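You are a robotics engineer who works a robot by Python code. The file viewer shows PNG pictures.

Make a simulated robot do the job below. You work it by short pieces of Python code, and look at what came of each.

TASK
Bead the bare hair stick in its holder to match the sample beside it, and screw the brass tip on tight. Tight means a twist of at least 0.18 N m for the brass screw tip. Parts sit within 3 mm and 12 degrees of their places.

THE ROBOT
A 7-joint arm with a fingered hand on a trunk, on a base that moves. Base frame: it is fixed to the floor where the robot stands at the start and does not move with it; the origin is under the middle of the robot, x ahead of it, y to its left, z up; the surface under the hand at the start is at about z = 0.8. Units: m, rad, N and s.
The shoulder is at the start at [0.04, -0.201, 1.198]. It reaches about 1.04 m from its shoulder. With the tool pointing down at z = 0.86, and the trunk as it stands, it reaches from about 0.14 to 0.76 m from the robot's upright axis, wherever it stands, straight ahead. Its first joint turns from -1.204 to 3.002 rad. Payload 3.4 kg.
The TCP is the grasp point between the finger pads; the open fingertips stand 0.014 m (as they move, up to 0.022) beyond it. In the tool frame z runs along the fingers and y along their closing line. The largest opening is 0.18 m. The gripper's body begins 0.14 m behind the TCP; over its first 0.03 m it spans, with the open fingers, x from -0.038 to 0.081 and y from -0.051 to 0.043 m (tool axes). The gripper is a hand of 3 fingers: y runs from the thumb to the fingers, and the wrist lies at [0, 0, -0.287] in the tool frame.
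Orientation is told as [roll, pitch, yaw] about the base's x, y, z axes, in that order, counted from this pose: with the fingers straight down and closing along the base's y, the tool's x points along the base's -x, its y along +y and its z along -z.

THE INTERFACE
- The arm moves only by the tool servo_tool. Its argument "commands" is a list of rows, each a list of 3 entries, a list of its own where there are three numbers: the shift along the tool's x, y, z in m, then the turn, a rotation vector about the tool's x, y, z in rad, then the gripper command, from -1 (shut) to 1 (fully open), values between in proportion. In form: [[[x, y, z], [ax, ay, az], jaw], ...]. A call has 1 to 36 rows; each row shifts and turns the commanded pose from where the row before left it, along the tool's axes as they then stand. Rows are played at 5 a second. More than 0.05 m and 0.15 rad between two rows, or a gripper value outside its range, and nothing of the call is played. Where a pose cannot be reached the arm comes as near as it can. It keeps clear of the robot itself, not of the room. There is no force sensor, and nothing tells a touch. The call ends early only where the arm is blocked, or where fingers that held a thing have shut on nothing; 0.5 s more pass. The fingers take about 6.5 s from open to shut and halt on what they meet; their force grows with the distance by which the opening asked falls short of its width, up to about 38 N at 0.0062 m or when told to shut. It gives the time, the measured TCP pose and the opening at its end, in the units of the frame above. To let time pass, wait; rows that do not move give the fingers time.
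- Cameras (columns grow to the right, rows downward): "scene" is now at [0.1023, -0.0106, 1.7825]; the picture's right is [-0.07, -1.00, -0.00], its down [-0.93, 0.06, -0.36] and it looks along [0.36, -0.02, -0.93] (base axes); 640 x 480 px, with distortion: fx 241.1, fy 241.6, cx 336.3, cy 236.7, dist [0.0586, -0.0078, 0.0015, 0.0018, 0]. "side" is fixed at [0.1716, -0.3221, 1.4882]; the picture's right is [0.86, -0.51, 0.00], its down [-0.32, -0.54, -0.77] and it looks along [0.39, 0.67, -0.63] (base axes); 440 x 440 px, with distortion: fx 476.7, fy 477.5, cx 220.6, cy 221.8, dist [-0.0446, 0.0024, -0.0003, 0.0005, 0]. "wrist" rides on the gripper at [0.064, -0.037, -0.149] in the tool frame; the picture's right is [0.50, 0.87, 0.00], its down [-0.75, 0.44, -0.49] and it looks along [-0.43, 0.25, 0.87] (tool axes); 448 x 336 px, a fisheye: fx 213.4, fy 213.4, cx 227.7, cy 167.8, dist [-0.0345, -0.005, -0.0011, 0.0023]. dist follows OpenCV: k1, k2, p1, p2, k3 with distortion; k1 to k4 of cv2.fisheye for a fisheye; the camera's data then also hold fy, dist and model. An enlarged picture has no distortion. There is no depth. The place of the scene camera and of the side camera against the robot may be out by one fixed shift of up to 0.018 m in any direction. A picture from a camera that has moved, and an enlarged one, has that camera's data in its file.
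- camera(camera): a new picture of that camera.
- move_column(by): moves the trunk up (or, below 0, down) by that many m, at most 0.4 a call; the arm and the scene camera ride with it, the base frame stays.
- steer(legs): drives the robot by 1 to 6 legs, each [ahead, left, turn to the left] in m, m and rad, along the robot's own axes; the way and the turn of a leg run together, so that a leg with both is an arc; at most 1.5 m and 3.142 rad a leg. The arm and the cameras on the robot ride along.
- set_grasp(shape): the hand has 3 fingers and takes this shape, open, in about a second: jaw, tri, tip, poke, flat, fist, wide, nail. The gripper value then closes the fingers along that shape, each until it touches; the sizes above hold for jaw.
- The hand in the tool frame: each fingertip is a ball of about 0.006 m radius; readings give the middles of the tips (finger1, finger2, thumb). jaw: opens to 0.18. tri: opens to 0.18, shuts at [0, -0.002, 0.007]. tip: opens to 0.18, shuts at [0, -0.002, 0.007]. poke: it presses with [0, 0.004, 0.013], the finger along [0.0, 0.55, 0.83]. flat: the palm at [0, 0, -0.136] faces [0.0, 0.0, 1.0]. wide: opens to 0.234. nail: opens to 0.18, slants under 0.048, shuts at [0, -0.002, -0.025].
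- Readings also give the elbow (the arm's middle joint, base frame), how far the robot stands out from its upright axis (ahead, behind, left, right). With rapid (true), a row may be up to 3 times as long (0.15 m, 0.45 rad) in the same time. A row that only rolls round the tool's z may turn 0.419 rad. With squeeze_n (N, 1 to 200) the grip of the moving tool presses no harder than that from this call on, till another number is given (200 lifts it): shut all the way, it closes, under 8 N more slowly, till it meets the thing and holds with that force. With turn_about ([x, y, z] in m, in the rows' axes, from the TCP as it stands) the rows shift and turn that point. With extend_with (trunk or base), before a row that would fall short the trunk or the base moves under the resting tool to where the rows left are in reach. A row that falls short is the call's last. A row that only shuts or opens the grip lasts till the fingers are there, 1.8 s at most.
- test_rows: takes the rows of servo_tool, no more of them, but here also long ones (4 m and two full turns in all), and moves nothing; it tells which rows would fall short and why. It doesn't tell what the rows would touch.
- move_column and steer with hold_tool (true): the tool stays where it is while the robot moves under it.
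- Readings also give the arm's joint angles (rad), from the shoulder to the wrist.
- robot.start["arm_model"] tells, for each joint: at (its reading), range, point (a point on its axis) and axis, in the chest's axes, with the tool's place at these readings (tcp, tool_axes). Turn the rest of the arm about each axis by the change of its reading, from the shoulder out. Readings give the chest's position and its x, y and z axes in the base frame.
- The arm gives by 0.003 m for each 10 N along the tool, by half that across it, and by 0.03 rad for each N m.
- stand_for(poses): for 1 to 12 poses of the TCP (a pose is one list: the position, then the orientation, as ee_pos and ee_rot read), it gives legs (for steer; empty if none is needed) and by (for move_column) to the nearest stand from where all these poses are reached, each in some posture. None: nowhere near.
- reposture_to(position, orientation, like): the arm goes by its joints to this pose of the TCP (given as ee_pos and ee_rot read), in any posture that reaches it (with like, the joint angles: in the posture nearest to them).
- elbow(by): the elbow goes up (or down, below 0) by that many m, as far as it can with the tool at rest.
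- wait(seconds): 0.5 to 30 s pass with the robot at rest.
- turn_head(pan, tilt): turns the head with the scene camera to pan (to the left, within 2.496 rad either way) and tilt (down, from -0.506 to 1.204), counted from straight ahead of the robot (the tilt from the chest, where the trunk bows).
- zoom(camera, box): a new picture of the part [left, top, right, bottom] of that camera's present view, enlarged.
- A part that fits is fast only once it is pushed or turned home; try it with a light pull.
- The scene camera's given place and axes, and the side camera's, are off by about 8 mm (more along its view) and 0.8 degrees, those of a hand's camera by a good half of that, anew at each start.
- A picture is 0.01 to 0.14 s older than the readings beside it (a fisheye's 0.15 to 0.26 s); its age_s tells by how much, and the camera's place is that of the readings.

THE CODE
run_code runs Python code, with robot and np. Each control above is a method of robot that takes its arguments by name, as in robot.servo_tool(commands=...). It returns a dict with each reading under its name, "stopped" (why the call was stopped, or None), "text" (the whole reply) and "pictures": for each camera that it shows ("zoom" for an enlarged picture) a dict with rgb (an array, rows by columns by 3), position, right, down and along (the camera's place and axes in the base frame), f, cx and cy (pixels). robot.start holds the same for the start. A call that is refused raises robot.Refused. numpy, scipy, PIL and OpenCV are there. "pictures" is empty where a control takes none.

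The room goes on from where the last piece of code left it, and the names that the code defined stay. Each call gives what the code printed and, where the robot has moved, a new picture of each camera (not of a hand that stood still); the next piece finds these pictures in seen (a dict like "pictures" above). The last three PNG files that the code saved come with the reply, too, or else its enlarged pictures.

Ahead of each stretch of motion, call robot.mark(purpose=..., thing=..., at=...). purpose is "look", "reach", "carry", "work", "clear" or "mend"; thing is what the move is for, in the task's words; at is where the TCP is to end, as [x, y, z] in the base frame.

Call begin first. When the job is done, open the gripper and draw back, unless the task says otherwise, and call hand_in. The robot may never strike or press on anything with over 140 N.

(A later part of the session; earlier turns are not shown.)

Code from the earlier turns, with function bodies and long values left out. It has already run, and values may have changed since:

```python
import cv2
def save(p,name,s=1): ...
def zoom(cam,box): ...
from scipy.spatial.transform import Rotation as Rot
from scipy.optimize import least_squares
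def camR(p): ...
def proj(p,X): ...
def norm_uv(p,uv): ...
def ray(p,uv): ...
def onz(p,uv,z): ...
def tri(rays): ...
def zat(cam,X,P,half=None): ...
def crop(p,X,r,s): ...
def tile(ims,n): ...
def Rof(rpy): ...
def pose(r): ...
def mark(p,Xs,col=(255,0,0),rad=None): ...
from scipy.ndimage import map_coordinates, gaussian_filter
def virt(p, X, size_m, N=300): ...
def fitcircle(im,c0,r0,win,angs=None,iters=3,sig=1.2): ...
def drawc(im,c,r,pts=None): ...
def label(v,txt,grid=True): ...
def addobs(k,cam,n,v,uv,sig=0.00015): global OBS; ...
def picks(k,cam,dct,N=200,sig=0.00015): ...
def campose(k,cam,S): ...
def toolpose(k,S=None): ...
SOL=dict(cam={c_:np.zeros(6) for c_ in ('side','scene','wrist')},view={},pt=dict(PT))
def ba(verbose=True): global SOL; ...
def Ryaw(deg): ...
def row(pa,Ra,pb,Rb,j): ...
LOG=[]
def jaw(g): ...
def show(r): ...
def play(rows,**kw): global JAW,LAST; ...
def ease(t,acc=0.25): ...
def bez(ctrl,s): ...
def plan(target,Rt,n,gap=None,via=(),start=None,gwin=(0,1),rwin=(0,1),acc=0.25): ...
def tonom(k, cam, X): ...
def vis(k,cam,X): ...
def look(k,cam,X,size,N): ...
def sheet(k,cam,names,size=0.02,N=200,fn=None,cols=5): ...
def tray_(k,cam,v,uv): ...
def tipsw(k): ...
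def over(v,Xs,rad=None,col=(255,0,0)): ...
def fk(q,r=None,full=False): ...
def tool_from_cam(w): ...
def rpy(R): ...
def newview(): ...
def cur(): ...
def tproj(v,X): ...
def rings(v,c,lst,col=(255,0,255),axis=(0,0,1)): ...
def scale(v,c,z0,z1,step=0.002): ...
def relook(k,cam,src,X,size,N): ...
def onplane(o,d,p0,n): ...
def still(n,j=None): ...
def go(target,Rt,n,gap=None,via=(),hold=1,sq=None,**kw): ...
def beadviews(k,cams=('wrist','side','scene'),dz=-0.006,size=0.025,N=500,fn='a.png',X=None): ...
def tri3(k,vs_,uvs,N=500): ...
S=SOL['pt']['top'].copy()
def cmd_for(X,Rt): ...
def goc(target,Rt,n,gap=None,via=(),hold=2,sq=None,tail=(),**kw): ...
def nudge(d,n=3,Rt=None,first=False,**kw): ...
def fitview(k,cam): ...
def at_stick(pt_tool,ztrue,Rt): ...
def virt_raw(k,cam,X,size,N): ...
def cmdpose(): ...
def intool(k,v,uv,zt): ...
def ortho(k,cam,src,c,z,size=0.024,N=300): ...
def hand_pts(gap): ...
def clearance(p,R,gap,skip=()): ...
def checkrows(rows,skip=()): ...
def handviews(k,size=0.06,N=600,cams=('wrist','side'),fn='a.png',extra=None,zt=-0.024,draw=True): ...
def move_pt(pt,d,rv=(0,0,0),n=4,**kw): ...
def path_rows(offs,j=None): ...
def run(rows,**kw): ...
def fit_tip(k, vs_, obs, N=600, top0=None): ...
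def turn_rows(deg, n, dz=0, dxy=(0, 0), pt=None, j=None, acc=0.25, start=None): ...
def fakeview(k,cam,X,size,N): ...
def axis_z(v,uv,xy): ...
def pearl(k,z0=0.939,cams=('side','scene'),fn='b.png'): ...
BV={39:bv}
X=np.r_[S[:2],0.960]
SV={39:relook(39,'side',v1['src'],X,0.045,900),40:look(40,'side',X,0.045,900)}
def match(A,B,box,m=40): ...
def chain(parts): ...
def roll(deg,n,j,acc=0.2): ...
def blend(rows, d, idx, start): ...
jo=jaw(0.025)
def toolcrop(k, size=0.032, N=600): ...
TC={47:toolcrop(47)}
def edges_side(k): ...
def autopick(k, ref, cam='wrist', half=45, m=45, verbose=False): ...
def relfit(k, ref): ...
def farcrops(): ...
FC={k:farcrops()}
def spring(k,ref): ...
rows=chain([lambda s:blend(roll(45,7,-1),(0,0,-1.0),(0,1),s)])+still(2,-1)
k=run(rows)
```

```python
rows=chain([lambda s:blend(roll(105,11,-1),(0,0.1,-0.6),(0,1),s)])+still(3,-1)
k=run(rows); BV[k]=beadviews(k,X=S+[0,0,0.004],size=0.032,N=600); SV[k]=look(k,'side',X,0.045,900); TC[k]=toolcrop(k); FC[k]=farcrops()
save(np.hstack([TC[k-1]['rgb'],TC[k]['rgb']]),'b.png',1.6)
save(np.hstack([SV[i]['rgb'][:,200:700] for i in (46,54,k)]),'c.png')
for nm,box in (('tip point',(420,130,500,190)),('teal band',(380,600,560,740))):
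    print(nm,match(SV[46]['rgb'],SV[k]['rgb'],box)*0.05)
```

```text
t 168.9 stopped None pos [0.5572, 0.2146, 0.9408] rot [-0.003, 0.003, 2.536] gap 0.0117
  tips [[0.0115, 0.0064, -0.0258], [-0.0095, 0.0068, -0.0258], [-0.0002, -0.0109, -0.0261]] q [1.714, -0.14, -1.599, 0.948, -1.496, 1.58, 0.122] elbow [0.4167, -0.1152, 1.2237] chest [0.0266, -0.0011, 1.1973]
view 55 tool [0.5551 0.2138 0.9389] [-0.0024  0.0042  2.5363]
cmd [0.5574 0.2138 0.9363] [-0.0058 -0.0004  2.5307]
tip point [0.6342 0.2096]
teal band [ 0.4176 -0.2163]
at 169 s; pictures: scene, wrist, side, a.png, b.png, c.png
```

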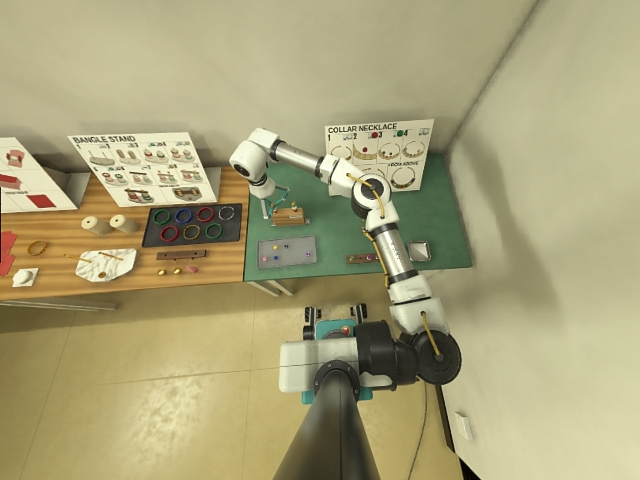

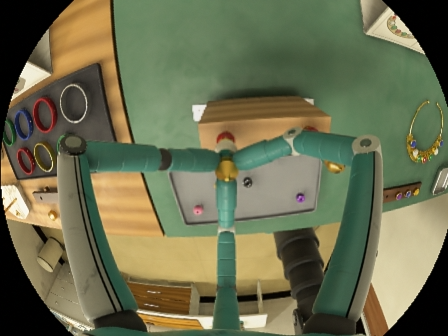

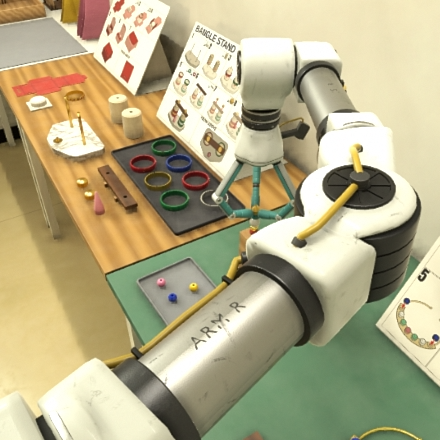

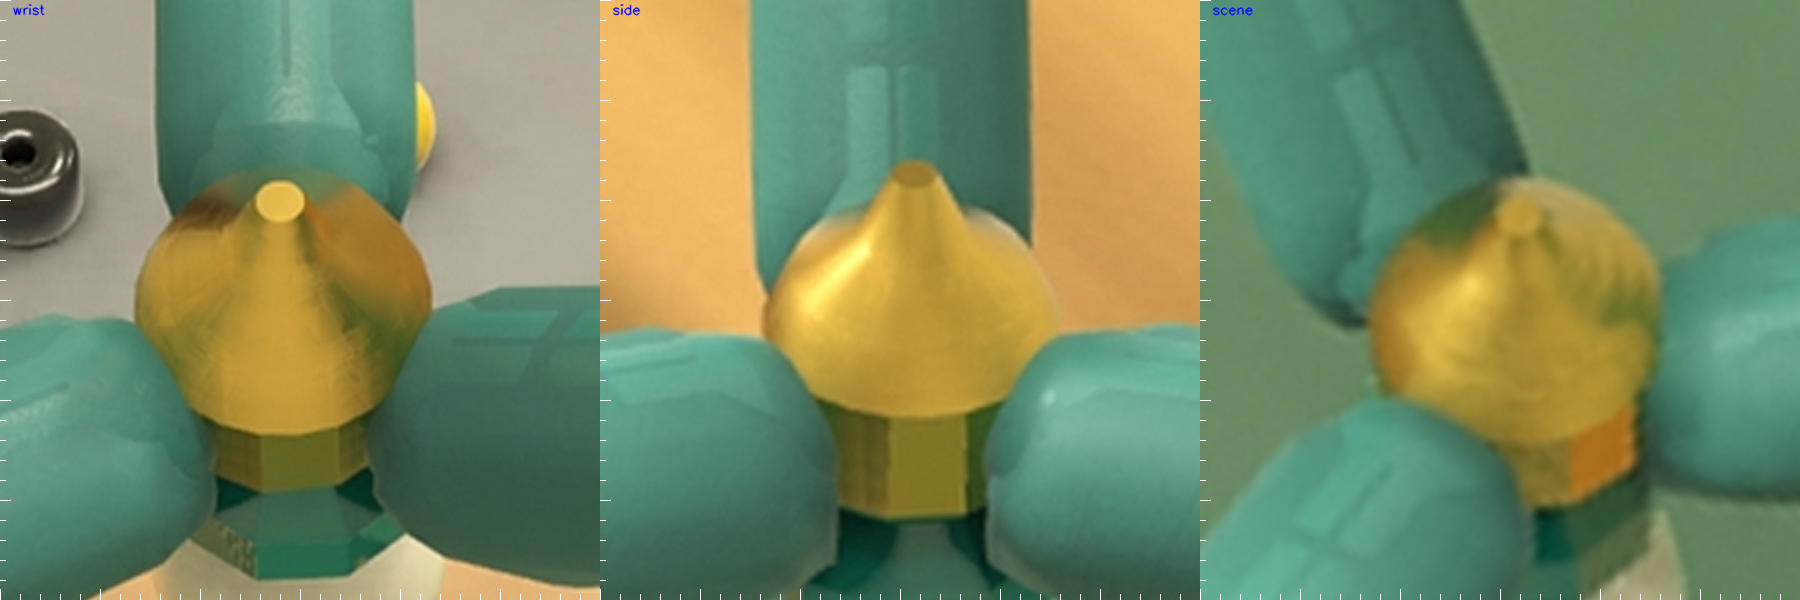

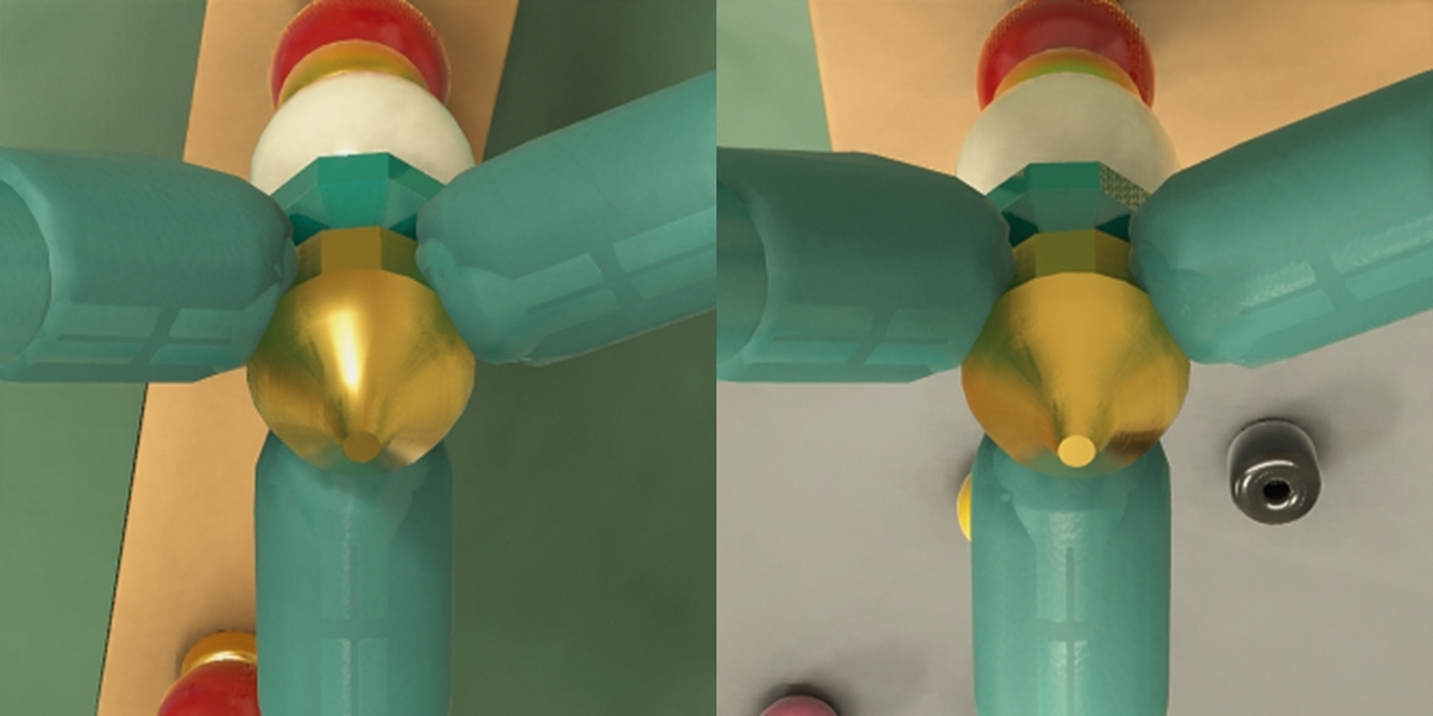

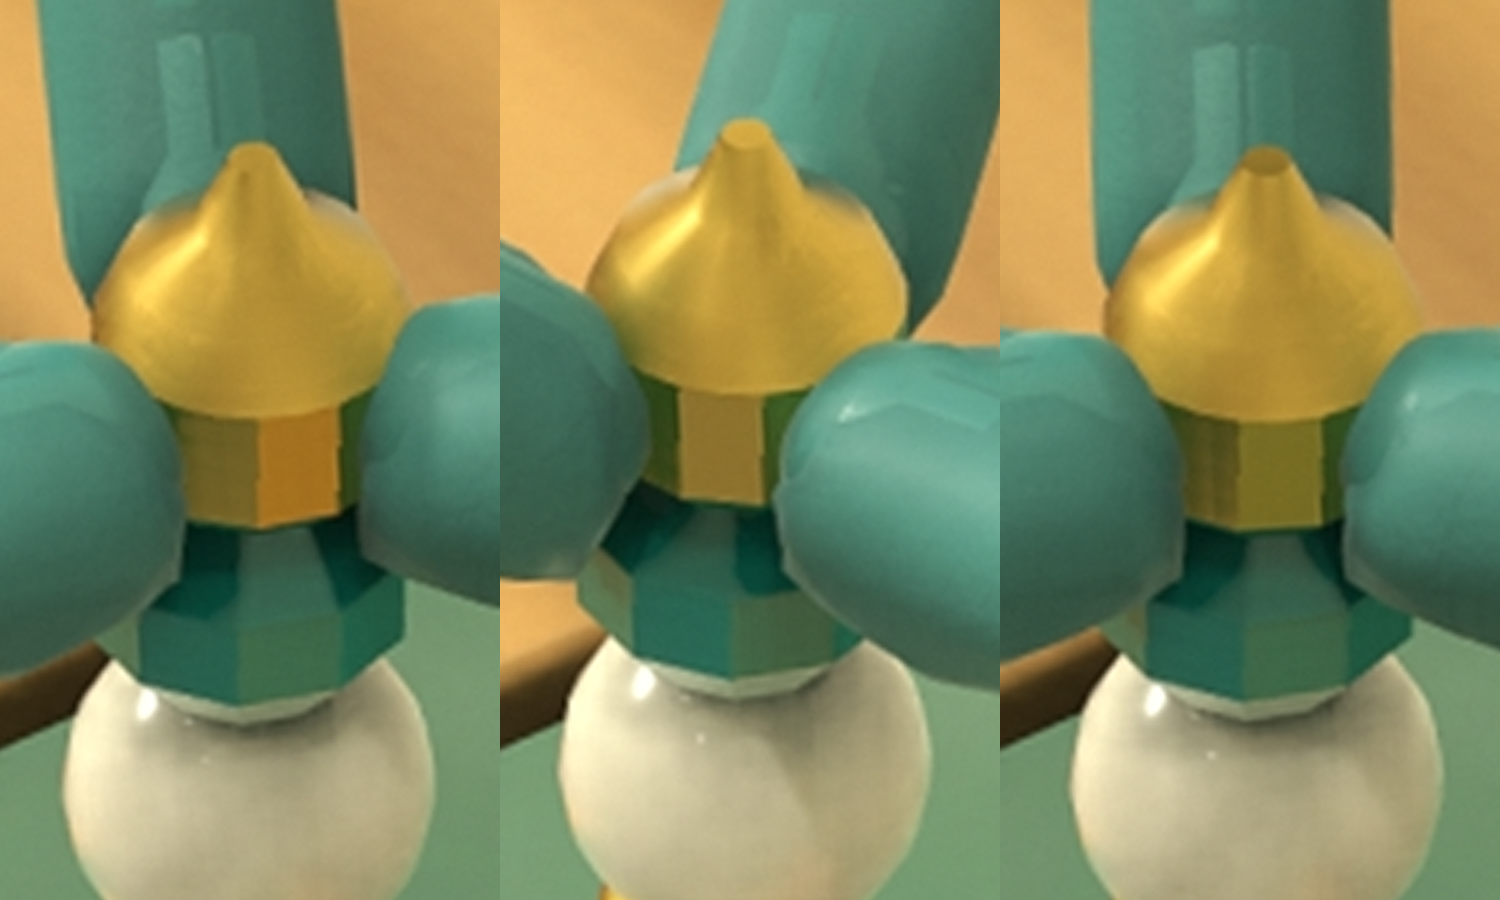

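```python
rows=chain([lambda s:blend(roll(105,11,-1),(-0.1,-0.4,-0.2),(0,10),s)])+still(3,-1)
k=run(rows); BV[k]=beadviews(k,X=S+[0,0,0.004],size=0.032,N=600); SV[k]=look(k,'side',X,0.045,900); TC[k]=toolcrop(k); FC[k]=farcrops()
save(np.hstack([TC[k-1]['rgb'],TC[k]['rgb']]),'b.png',1.6)
save(np.hstack([SV[i]['rgb'][:,200:700] for i in (50,55,k)]),'c.png')
for nm,box in (('tip point',(420,130,500,190)),('teal band',(380,600,560,740))):
    print(nm,match(SV[46]['rgb'],SV[k]['rgb'],box)*0.05)
```

```text
t 172.0 stopped None pos [0.5583, 0.2136, 0.9387] rot [0.003, -0.003, 0.695] gap 0.0118
  tips [[0.0121, 0.0041, -0.0261], [-0.0095, 0.0068, -0.0258], [-0.0002, -0.0109, -0.0261]] q [1.728, -0.14, -1.625, 0.946, -1.463, 1.564, 1.958] elbow [0.4164, -0.1171, 1.2272] chest [0.0264, 0.0001, 1.1971]
view 56 tool [0.5553 0.2151 0.9392] [0.0036 0.0018 0.6955]
cmd [0.5573 0.2134 0.9361] [ 0.0019 -0.0055  0.6981]
tip point [0.148  0.4542]
teal band [0.0524 0.0063]
at 172 s; pictures: scene, wrist, side, a.png, b.png, c.png
```

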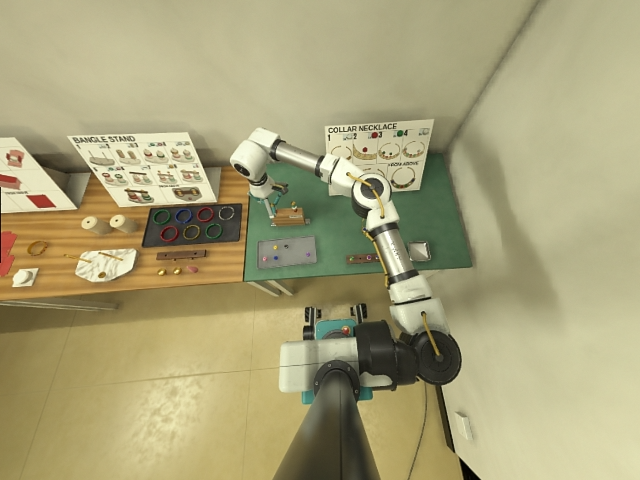

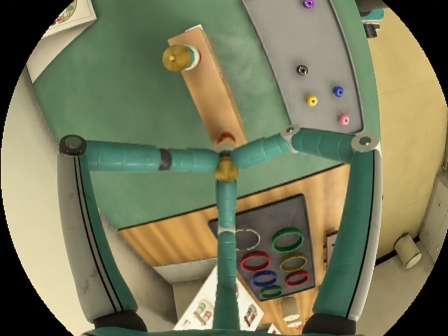

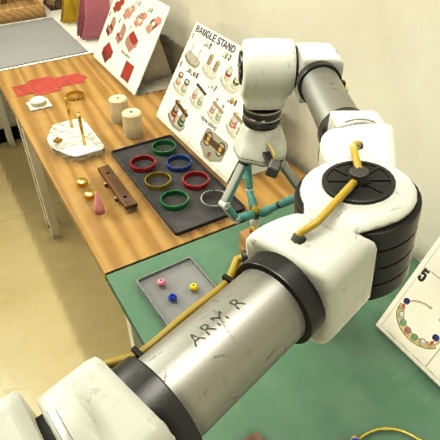

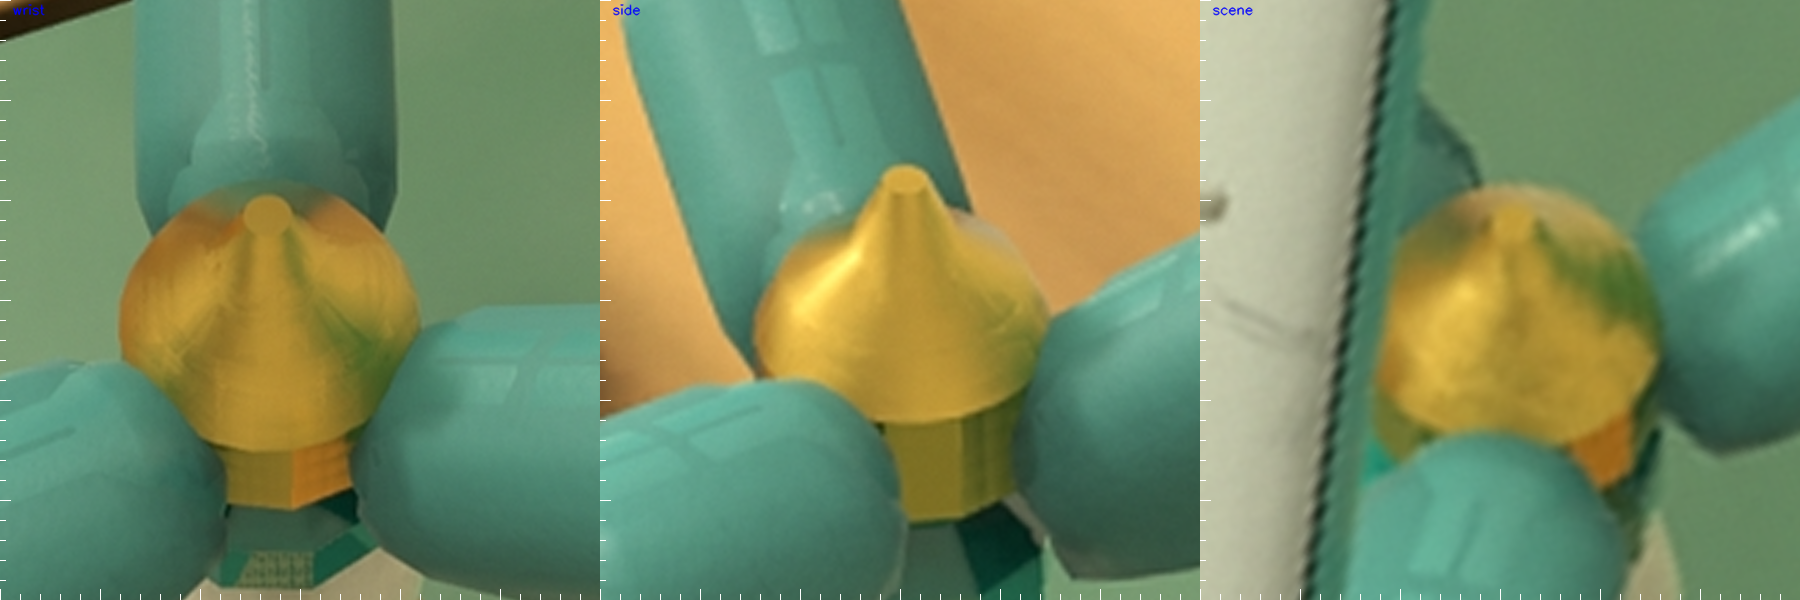

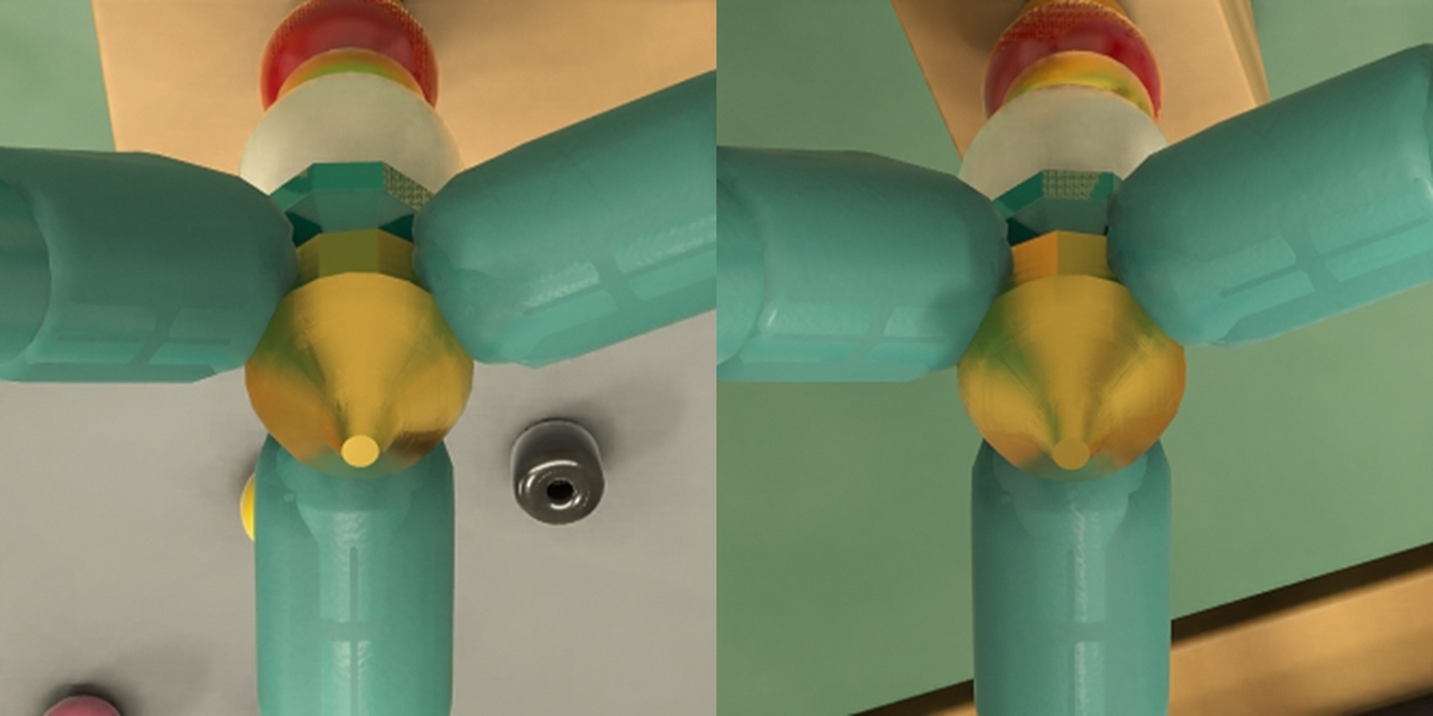

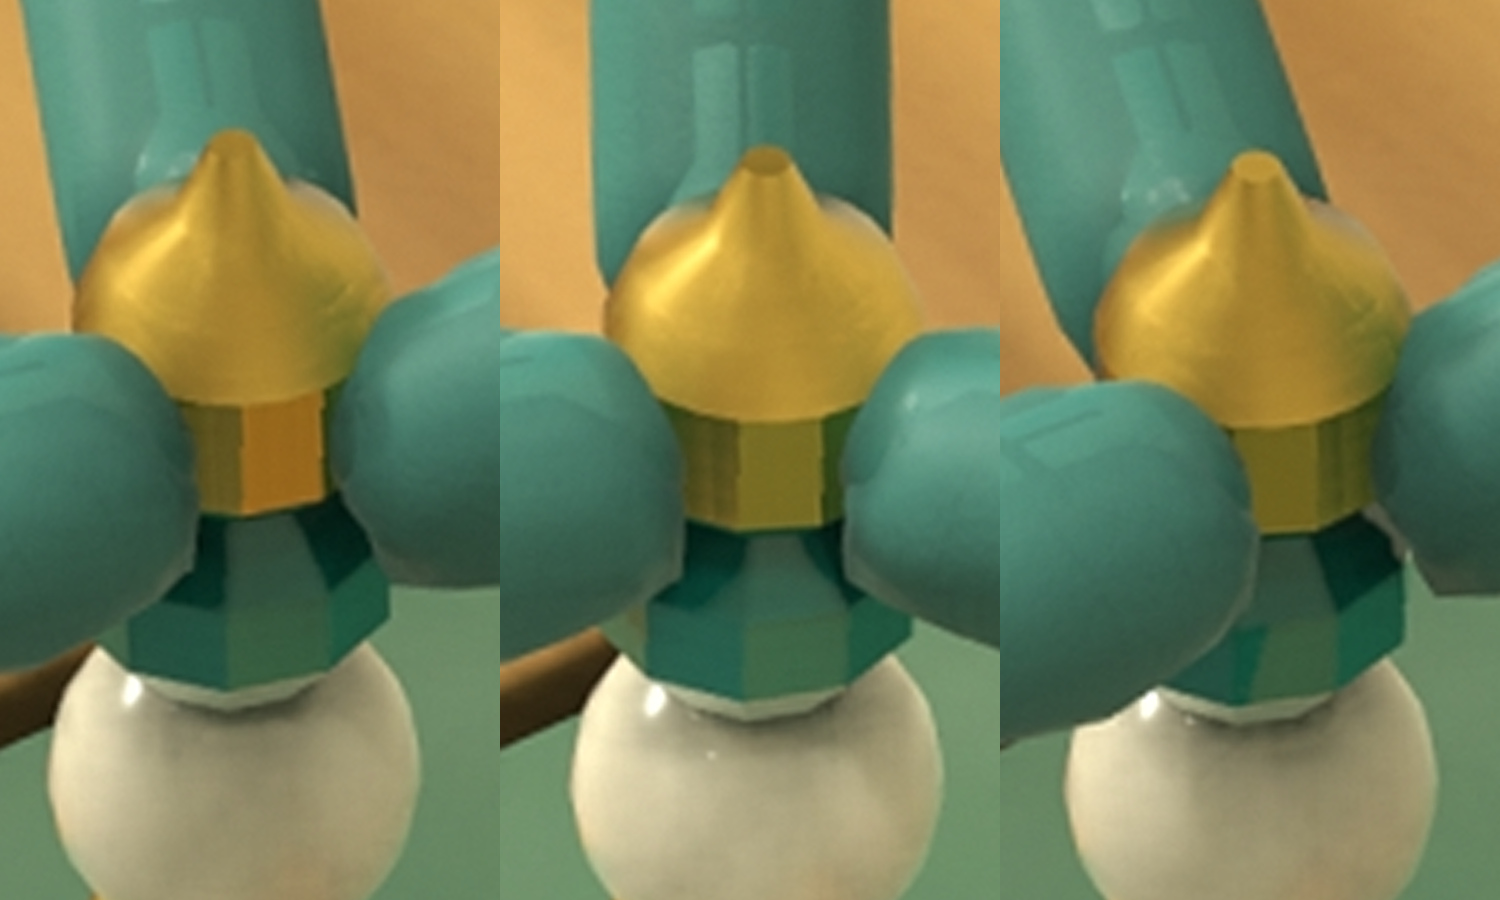

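```python
rows=still(2,-1)+roll(20,6,-1)+still(3,-1)
k=run(rows,squeeze_n=22); BV[k]=beadviews(k,X=S+[0,0,0.004],size=0.032,N=600); SV[k]=look(k,'side',X,0.045,900); TC[k]=toolcrop(k); FC[k]=farcrops()
save(np.hstack([TC[k-1]['rgb'],TC[k]['rgb']]),'b.png',1.6)
save(np.hstack([SV[i]['rgb'][:,200:700] for i in (55,56,k)]),'c.png')
```

```text
t 174.4 stopped None pos [0.5561, 0.2133, 0.939] rot [0.007, -0.003, 0.355] gap 0.0108
  tips [[0.0099, 0.006, -0.027], [-0.0124, 0.0041, -0.0262], [0.0013, -0.0102, -0.0253]] q [1.73, -0.133, -1.632, 0.955, -1.457, 1.555, 2.302] elbow [0.4167, -0.1147, 1.2272] chest [0.0261, 0.0002, 1.1971]
view 57 tool [0.5569 0.2128 0.9376] [ 0.0049 -0.0015  0.3536]
cmd [0.5573 0.2134 0.9361] [ 0.0037 -0.0045  0.3491]
at 174 s; pictures: scene, wrist, side, a.png, b.png, c.png
```

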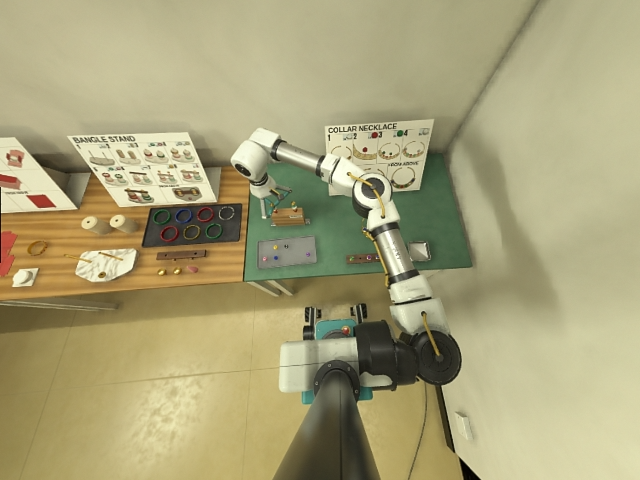

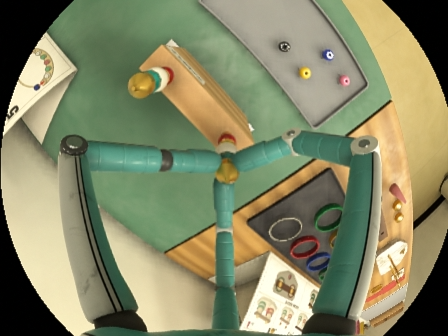

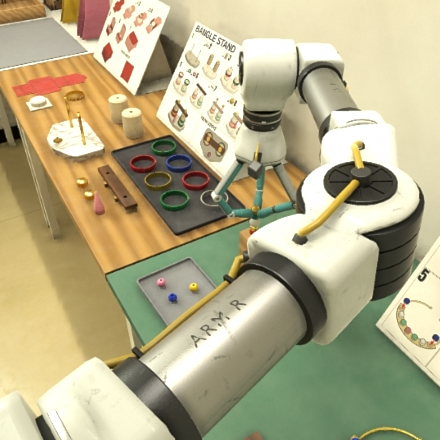

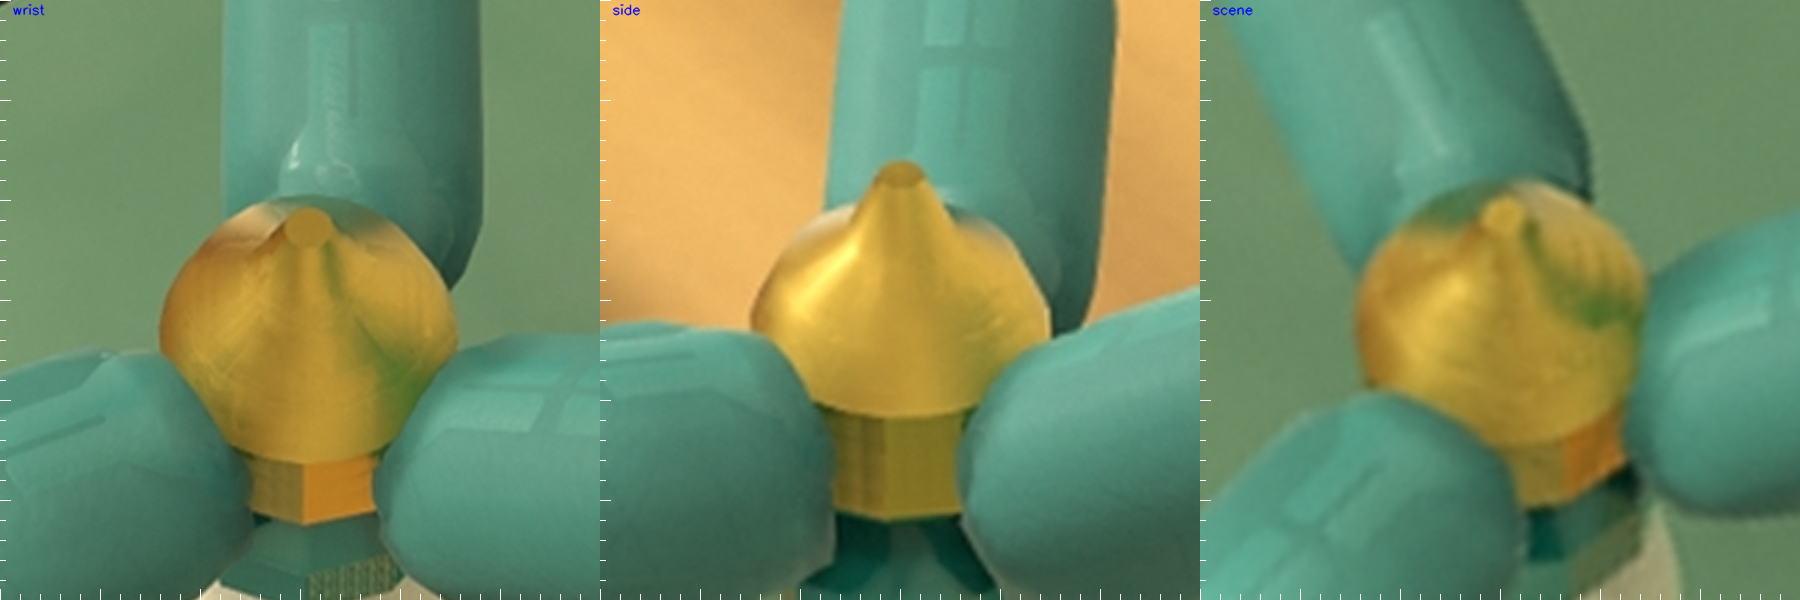

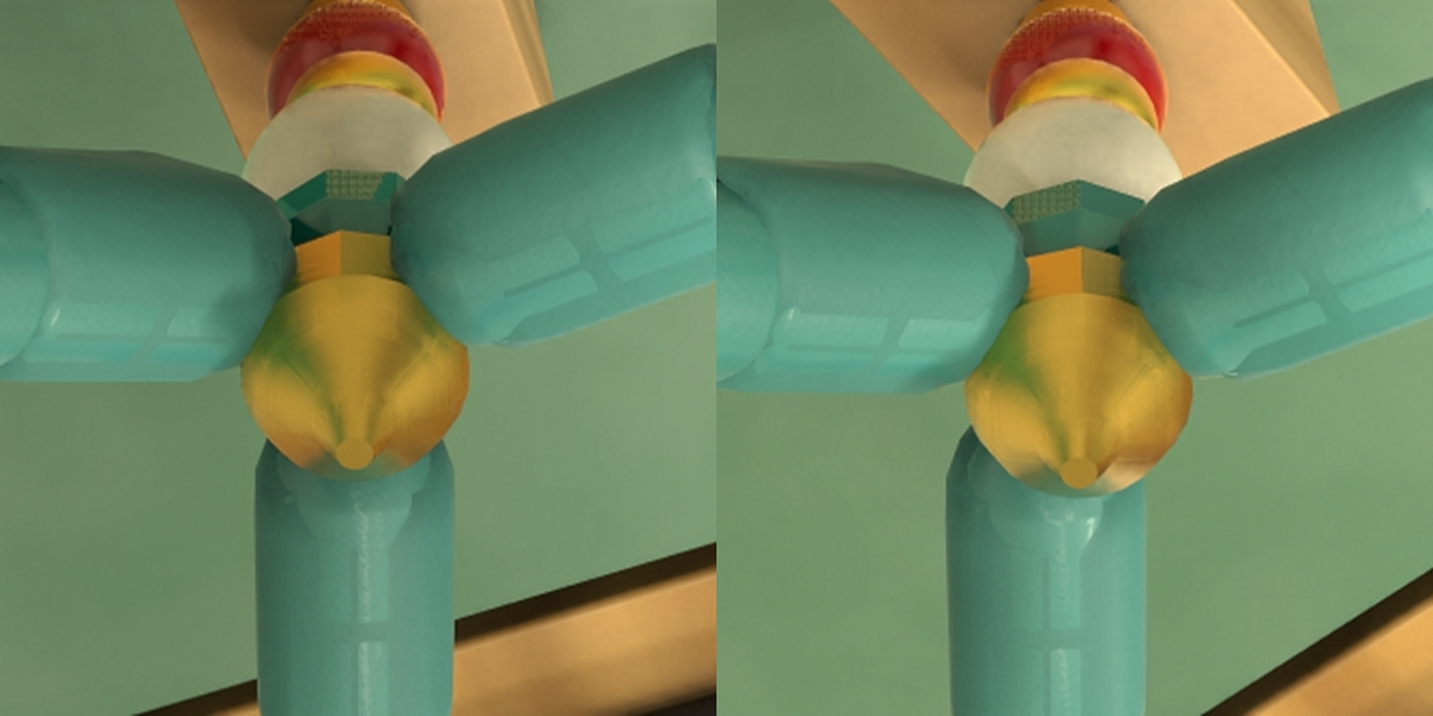

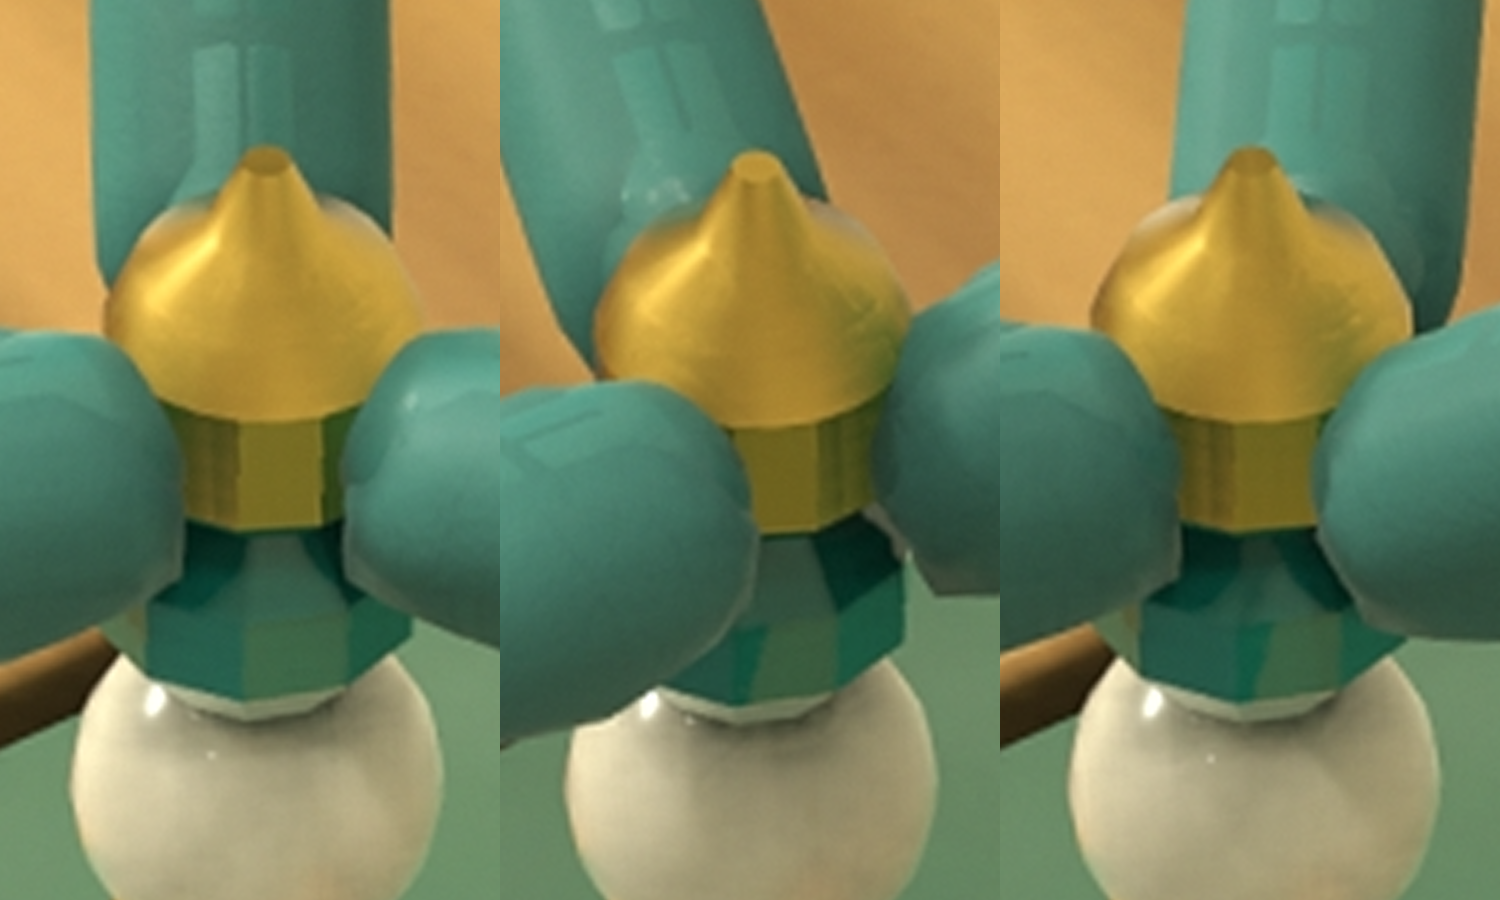

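```python
def unwrap(k,uv_top):
    v=BV[k]['wrist']; o,d=tray_(k,'wrist',v,uv_top); top=onplane(o,d,np.array([0,0,0.9788]),np.array([0,0,1.]))
    az0=np.degrees(np.arctan2(*(o-top)[1::-1]))
    az=np.radians(az0+np.arange(-120,120.01,0.5))
    prof_r=np.interp(np.linspace(0,1,120),[0,0.45,1],[3.0,6.2,7.9])/1000; prof_z=np.interp(np.linspace(0,1,120),[0,0.45,1],[4.1,6.4,10.6])/1000
    X=np.stack([top[0]+np.outer(prof_r,np.cos(az)),top[1]+np.outer(prof_r,np.sin(az)),top[2]-np.outer(prof_z,np.ones_like(az))],-1).reshape(-1,3)
    uv=proj(v['src'],tonom(k,'wrist',X)).astype(np.float32).reshape(120,len(az),2)
    im=cv2.remap(v['src']['rgb'],uv[...,0],uv[...,1],cv2.INTER_CUBIC).astype(np.float32).sum(-1)
    hp=gaussian_filter(im,0.8)/gaussian_filter(im,4)-1
    return hp,az0
UW={kk:unwrap(kk,uv) for kk,uv in {53:(311,237),54:(315,247),55:(280,201),56:(267,216),57:(309,228)}.items()}
ims=[]
for kk,(hp,az0) in UW.items():
    im=np.clip(128+hp*2500,0,255).astype(np.uint8); im=np.dstack([im]*3).copy(); cv2.putText(im,str(kk),(2,12),cv2.FONT_HERSHEY_SIMPLEX,0.4,(255,0,0),1); ims.append(im)
save(np.vstack(ims),'a.png',2.2)
def corr(a_,b_):
    A,B=[np.clip(UW[i][0][5:100],-0.02,0.02) for i in (a_,b_)]; out=[]
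    for s in range(-100,260):
        x,y=(A[:,:A.shape[1]-s],B[:,s:]) if s>=0 else (A[:,-s:],B[:,:s]); out.append((np.corrcoef(x.ravel(),y.ravel())[0,1],s*0.5))
    c=np.array(out); pk=[i for i in range(1,len(c)-1) if c[i,0]>c[i-1,0] and c[i,0]>c[i+1,0]]; pk=sorted(pk,key=lambda i:-c[i,0])[:4]
    print(a_,b_,'slip in the hand, deg:',[(c[i,1],round(c[i,0],2)) for i in pk])
for a_,b_ in ((53,54),(54,55),(55,56),(56,57),(55,57)): corr(a_,b_)
hp=lambda im:np.clip(128+(gaussian_filter(im.astype(float).sum(-1),1.5)/gaussian_filter(im.astype(float).sum(-1),8)-1)*3500,0,255).astype(np.uint8)
save(np.hstack([hp(SV[i]['rgb'][120:460,270:650]) for i in (55,56,57)]),'b.png',1.4)
```

```text
53 54 slip in the hand, deg: [(np.float64(1.0), np.float64(0.2)), (np.float64(29.5), np.float64(0.14)), (np.float64(92.5), np.float64(0.11)), (np.float64(-13.0), np.float64(0.08))]
54 55 slip in the hand, deg: [(np.float64(1.5), np.float64(0.37)), (np.float64(-14.5), np.float64(0.12)), (np.float64(94.5), np.float64(0.11)), (np.float64(120.5), np.float64(0.09))]
55 56 slip in the hand, deg: [(np.float64(1.5), np.float64(0.3)), (np.float64(117.5), np.float64(0.08)), (np.float64(-12.0), np.float64(0.08)), (np.float64(8.0), np.float64(0.08))]
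56 57 slip in the hand, deg: [(np.float64(5.0), np.float64(0.22)), (np.float64(-8.0), np.float64(0.09)), (np.float64(93.0), np.float64(0.08)), (np.float64(82.5), np.float64(0.07))]
55 57 slip in the hand, deg: [(np.float64(0.0), np.float64(0.06)), (np.float64(6.0), np.float64(0.06)), (np.float64(-7.5), np.float64(0.05)), (np.float64(111.5), np.float64(0.05))]
at 174 s; pictures: a.png, b.png
```

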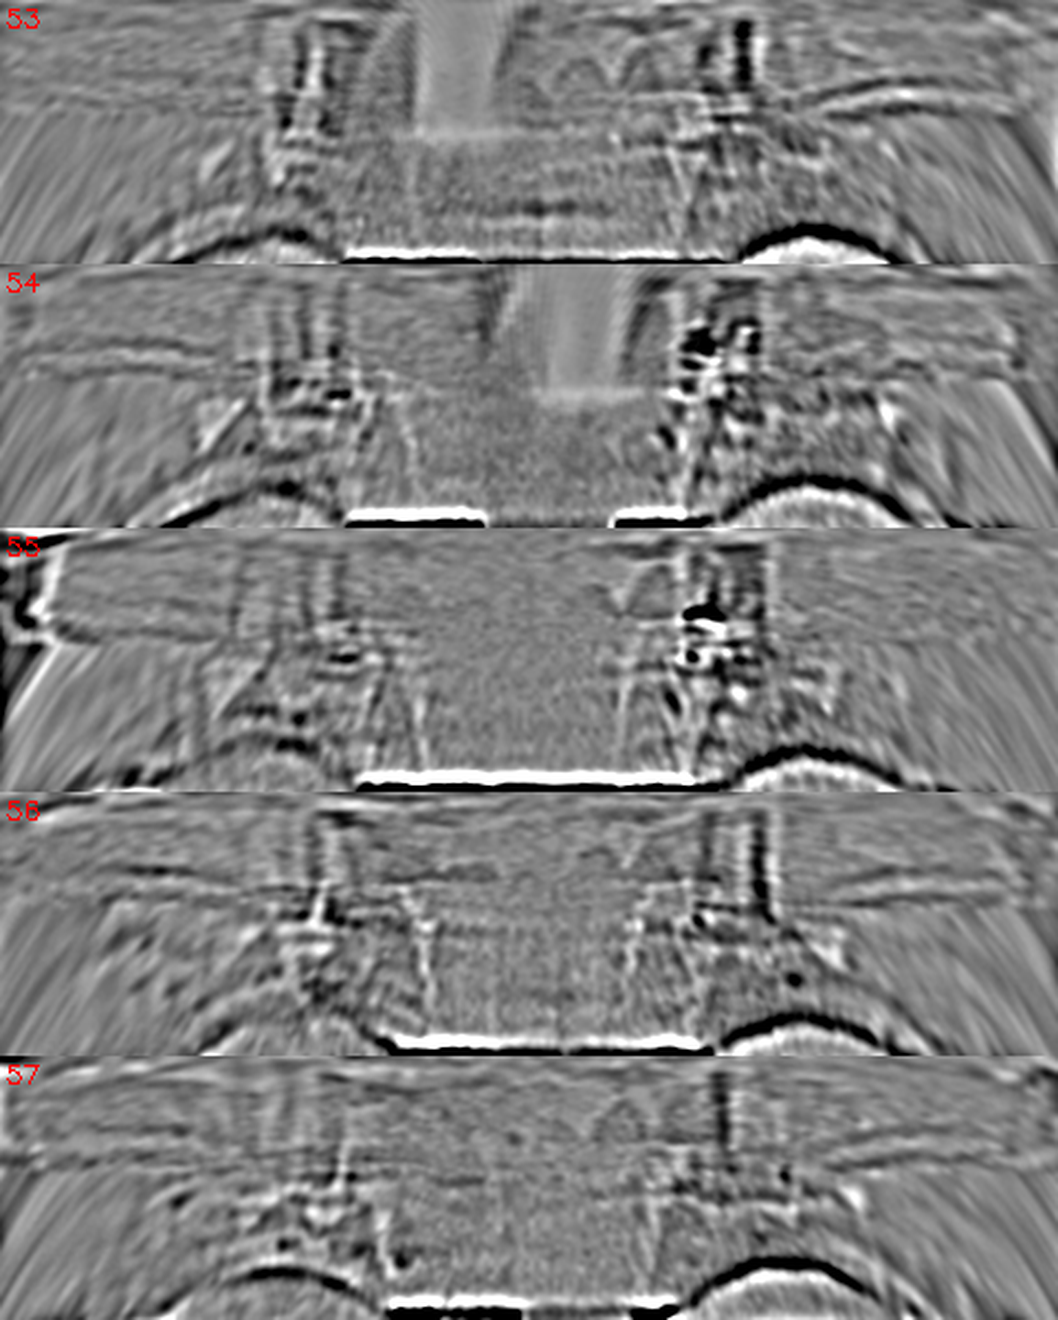

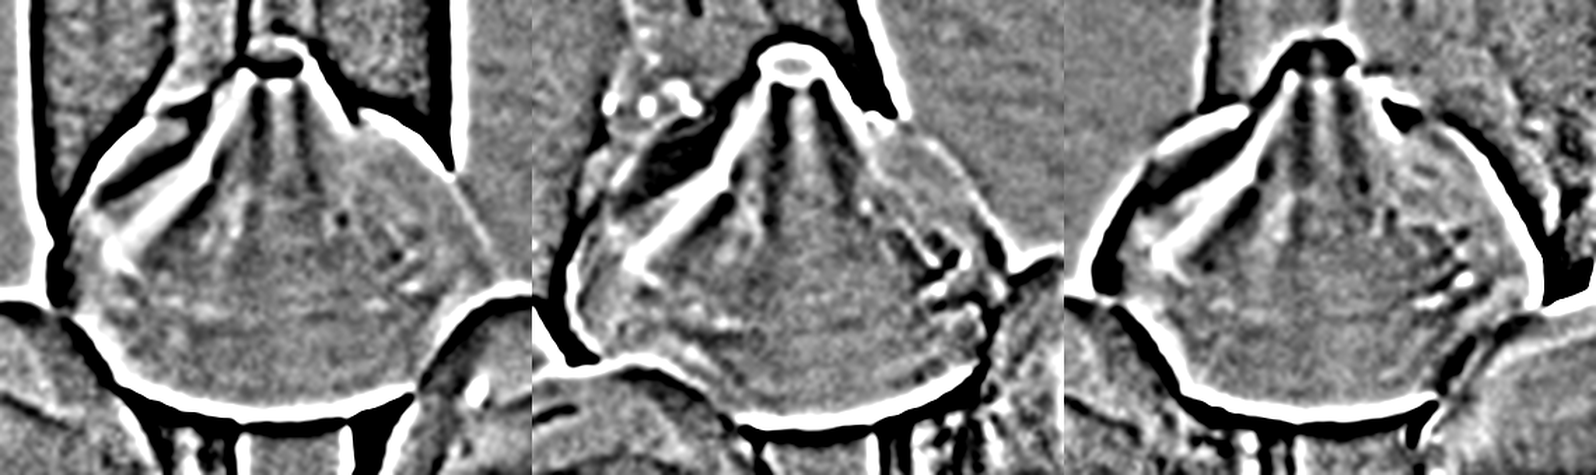

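```python
import inspect
print(cmdpose())
```

```text
(array([0.5573, 0.2134, 0.9361]), array([[-0.9397, -0.342 ,  0.003 ],
       [-0.342 ,  0.9397,  0.005 ],
       [-0.0045,  0.0037, -1.    ]]))
at 174 s; pictures: none, as the robot has not moved
```

```python
k=57
o=beadviews(k,X=S+[0,0,0.002],size=0.05,N=700,fn='a.png')
o2=beadviews(k,X=S+[0,-0.03,-0.02],size=0.2,N=700,fn='b.png')
r=LOG[-1][1]
print(r['text'])
```

```text
time: 174.4
ee_pos: [0.5561, 0.2133, 0.939]
ee_rot: [0.007, -0.003, 0.355]
finger_gap: 0.0108
shape: nail
fingertips: [[0.0099, 0.006, -0.027], [-0.0124, 0.0041, -0.0262], [0.0013, -0.0102, -0.0253]]
joint angles: [1.73, -0.133, -1.632, 0.955, -1.457, 1.555, 2.302]
elbow: [0.4167, -0.1147, 1.2272]
joints allow a turn about the tool's z of: [0.698, -5.236]
trunk travel left (down, up): [-0.303, 0.239]
robot x, y, heading: [0.0018, -0.0005, -0.006]
stands out: [0.663, 0.255, 0.283, 0.268]
chest position: [0.0261, 0.0002, 1.1971]
chest axes: [[0.9973, 0.0001, -0.0732], [0.0, 1.0, 0.0008], [0.0732, -0.0008, 0.9973]]
head pan, tilt: [-0.065, 1.201]
at 174 s; pictures: none, as the robot has not moved
```

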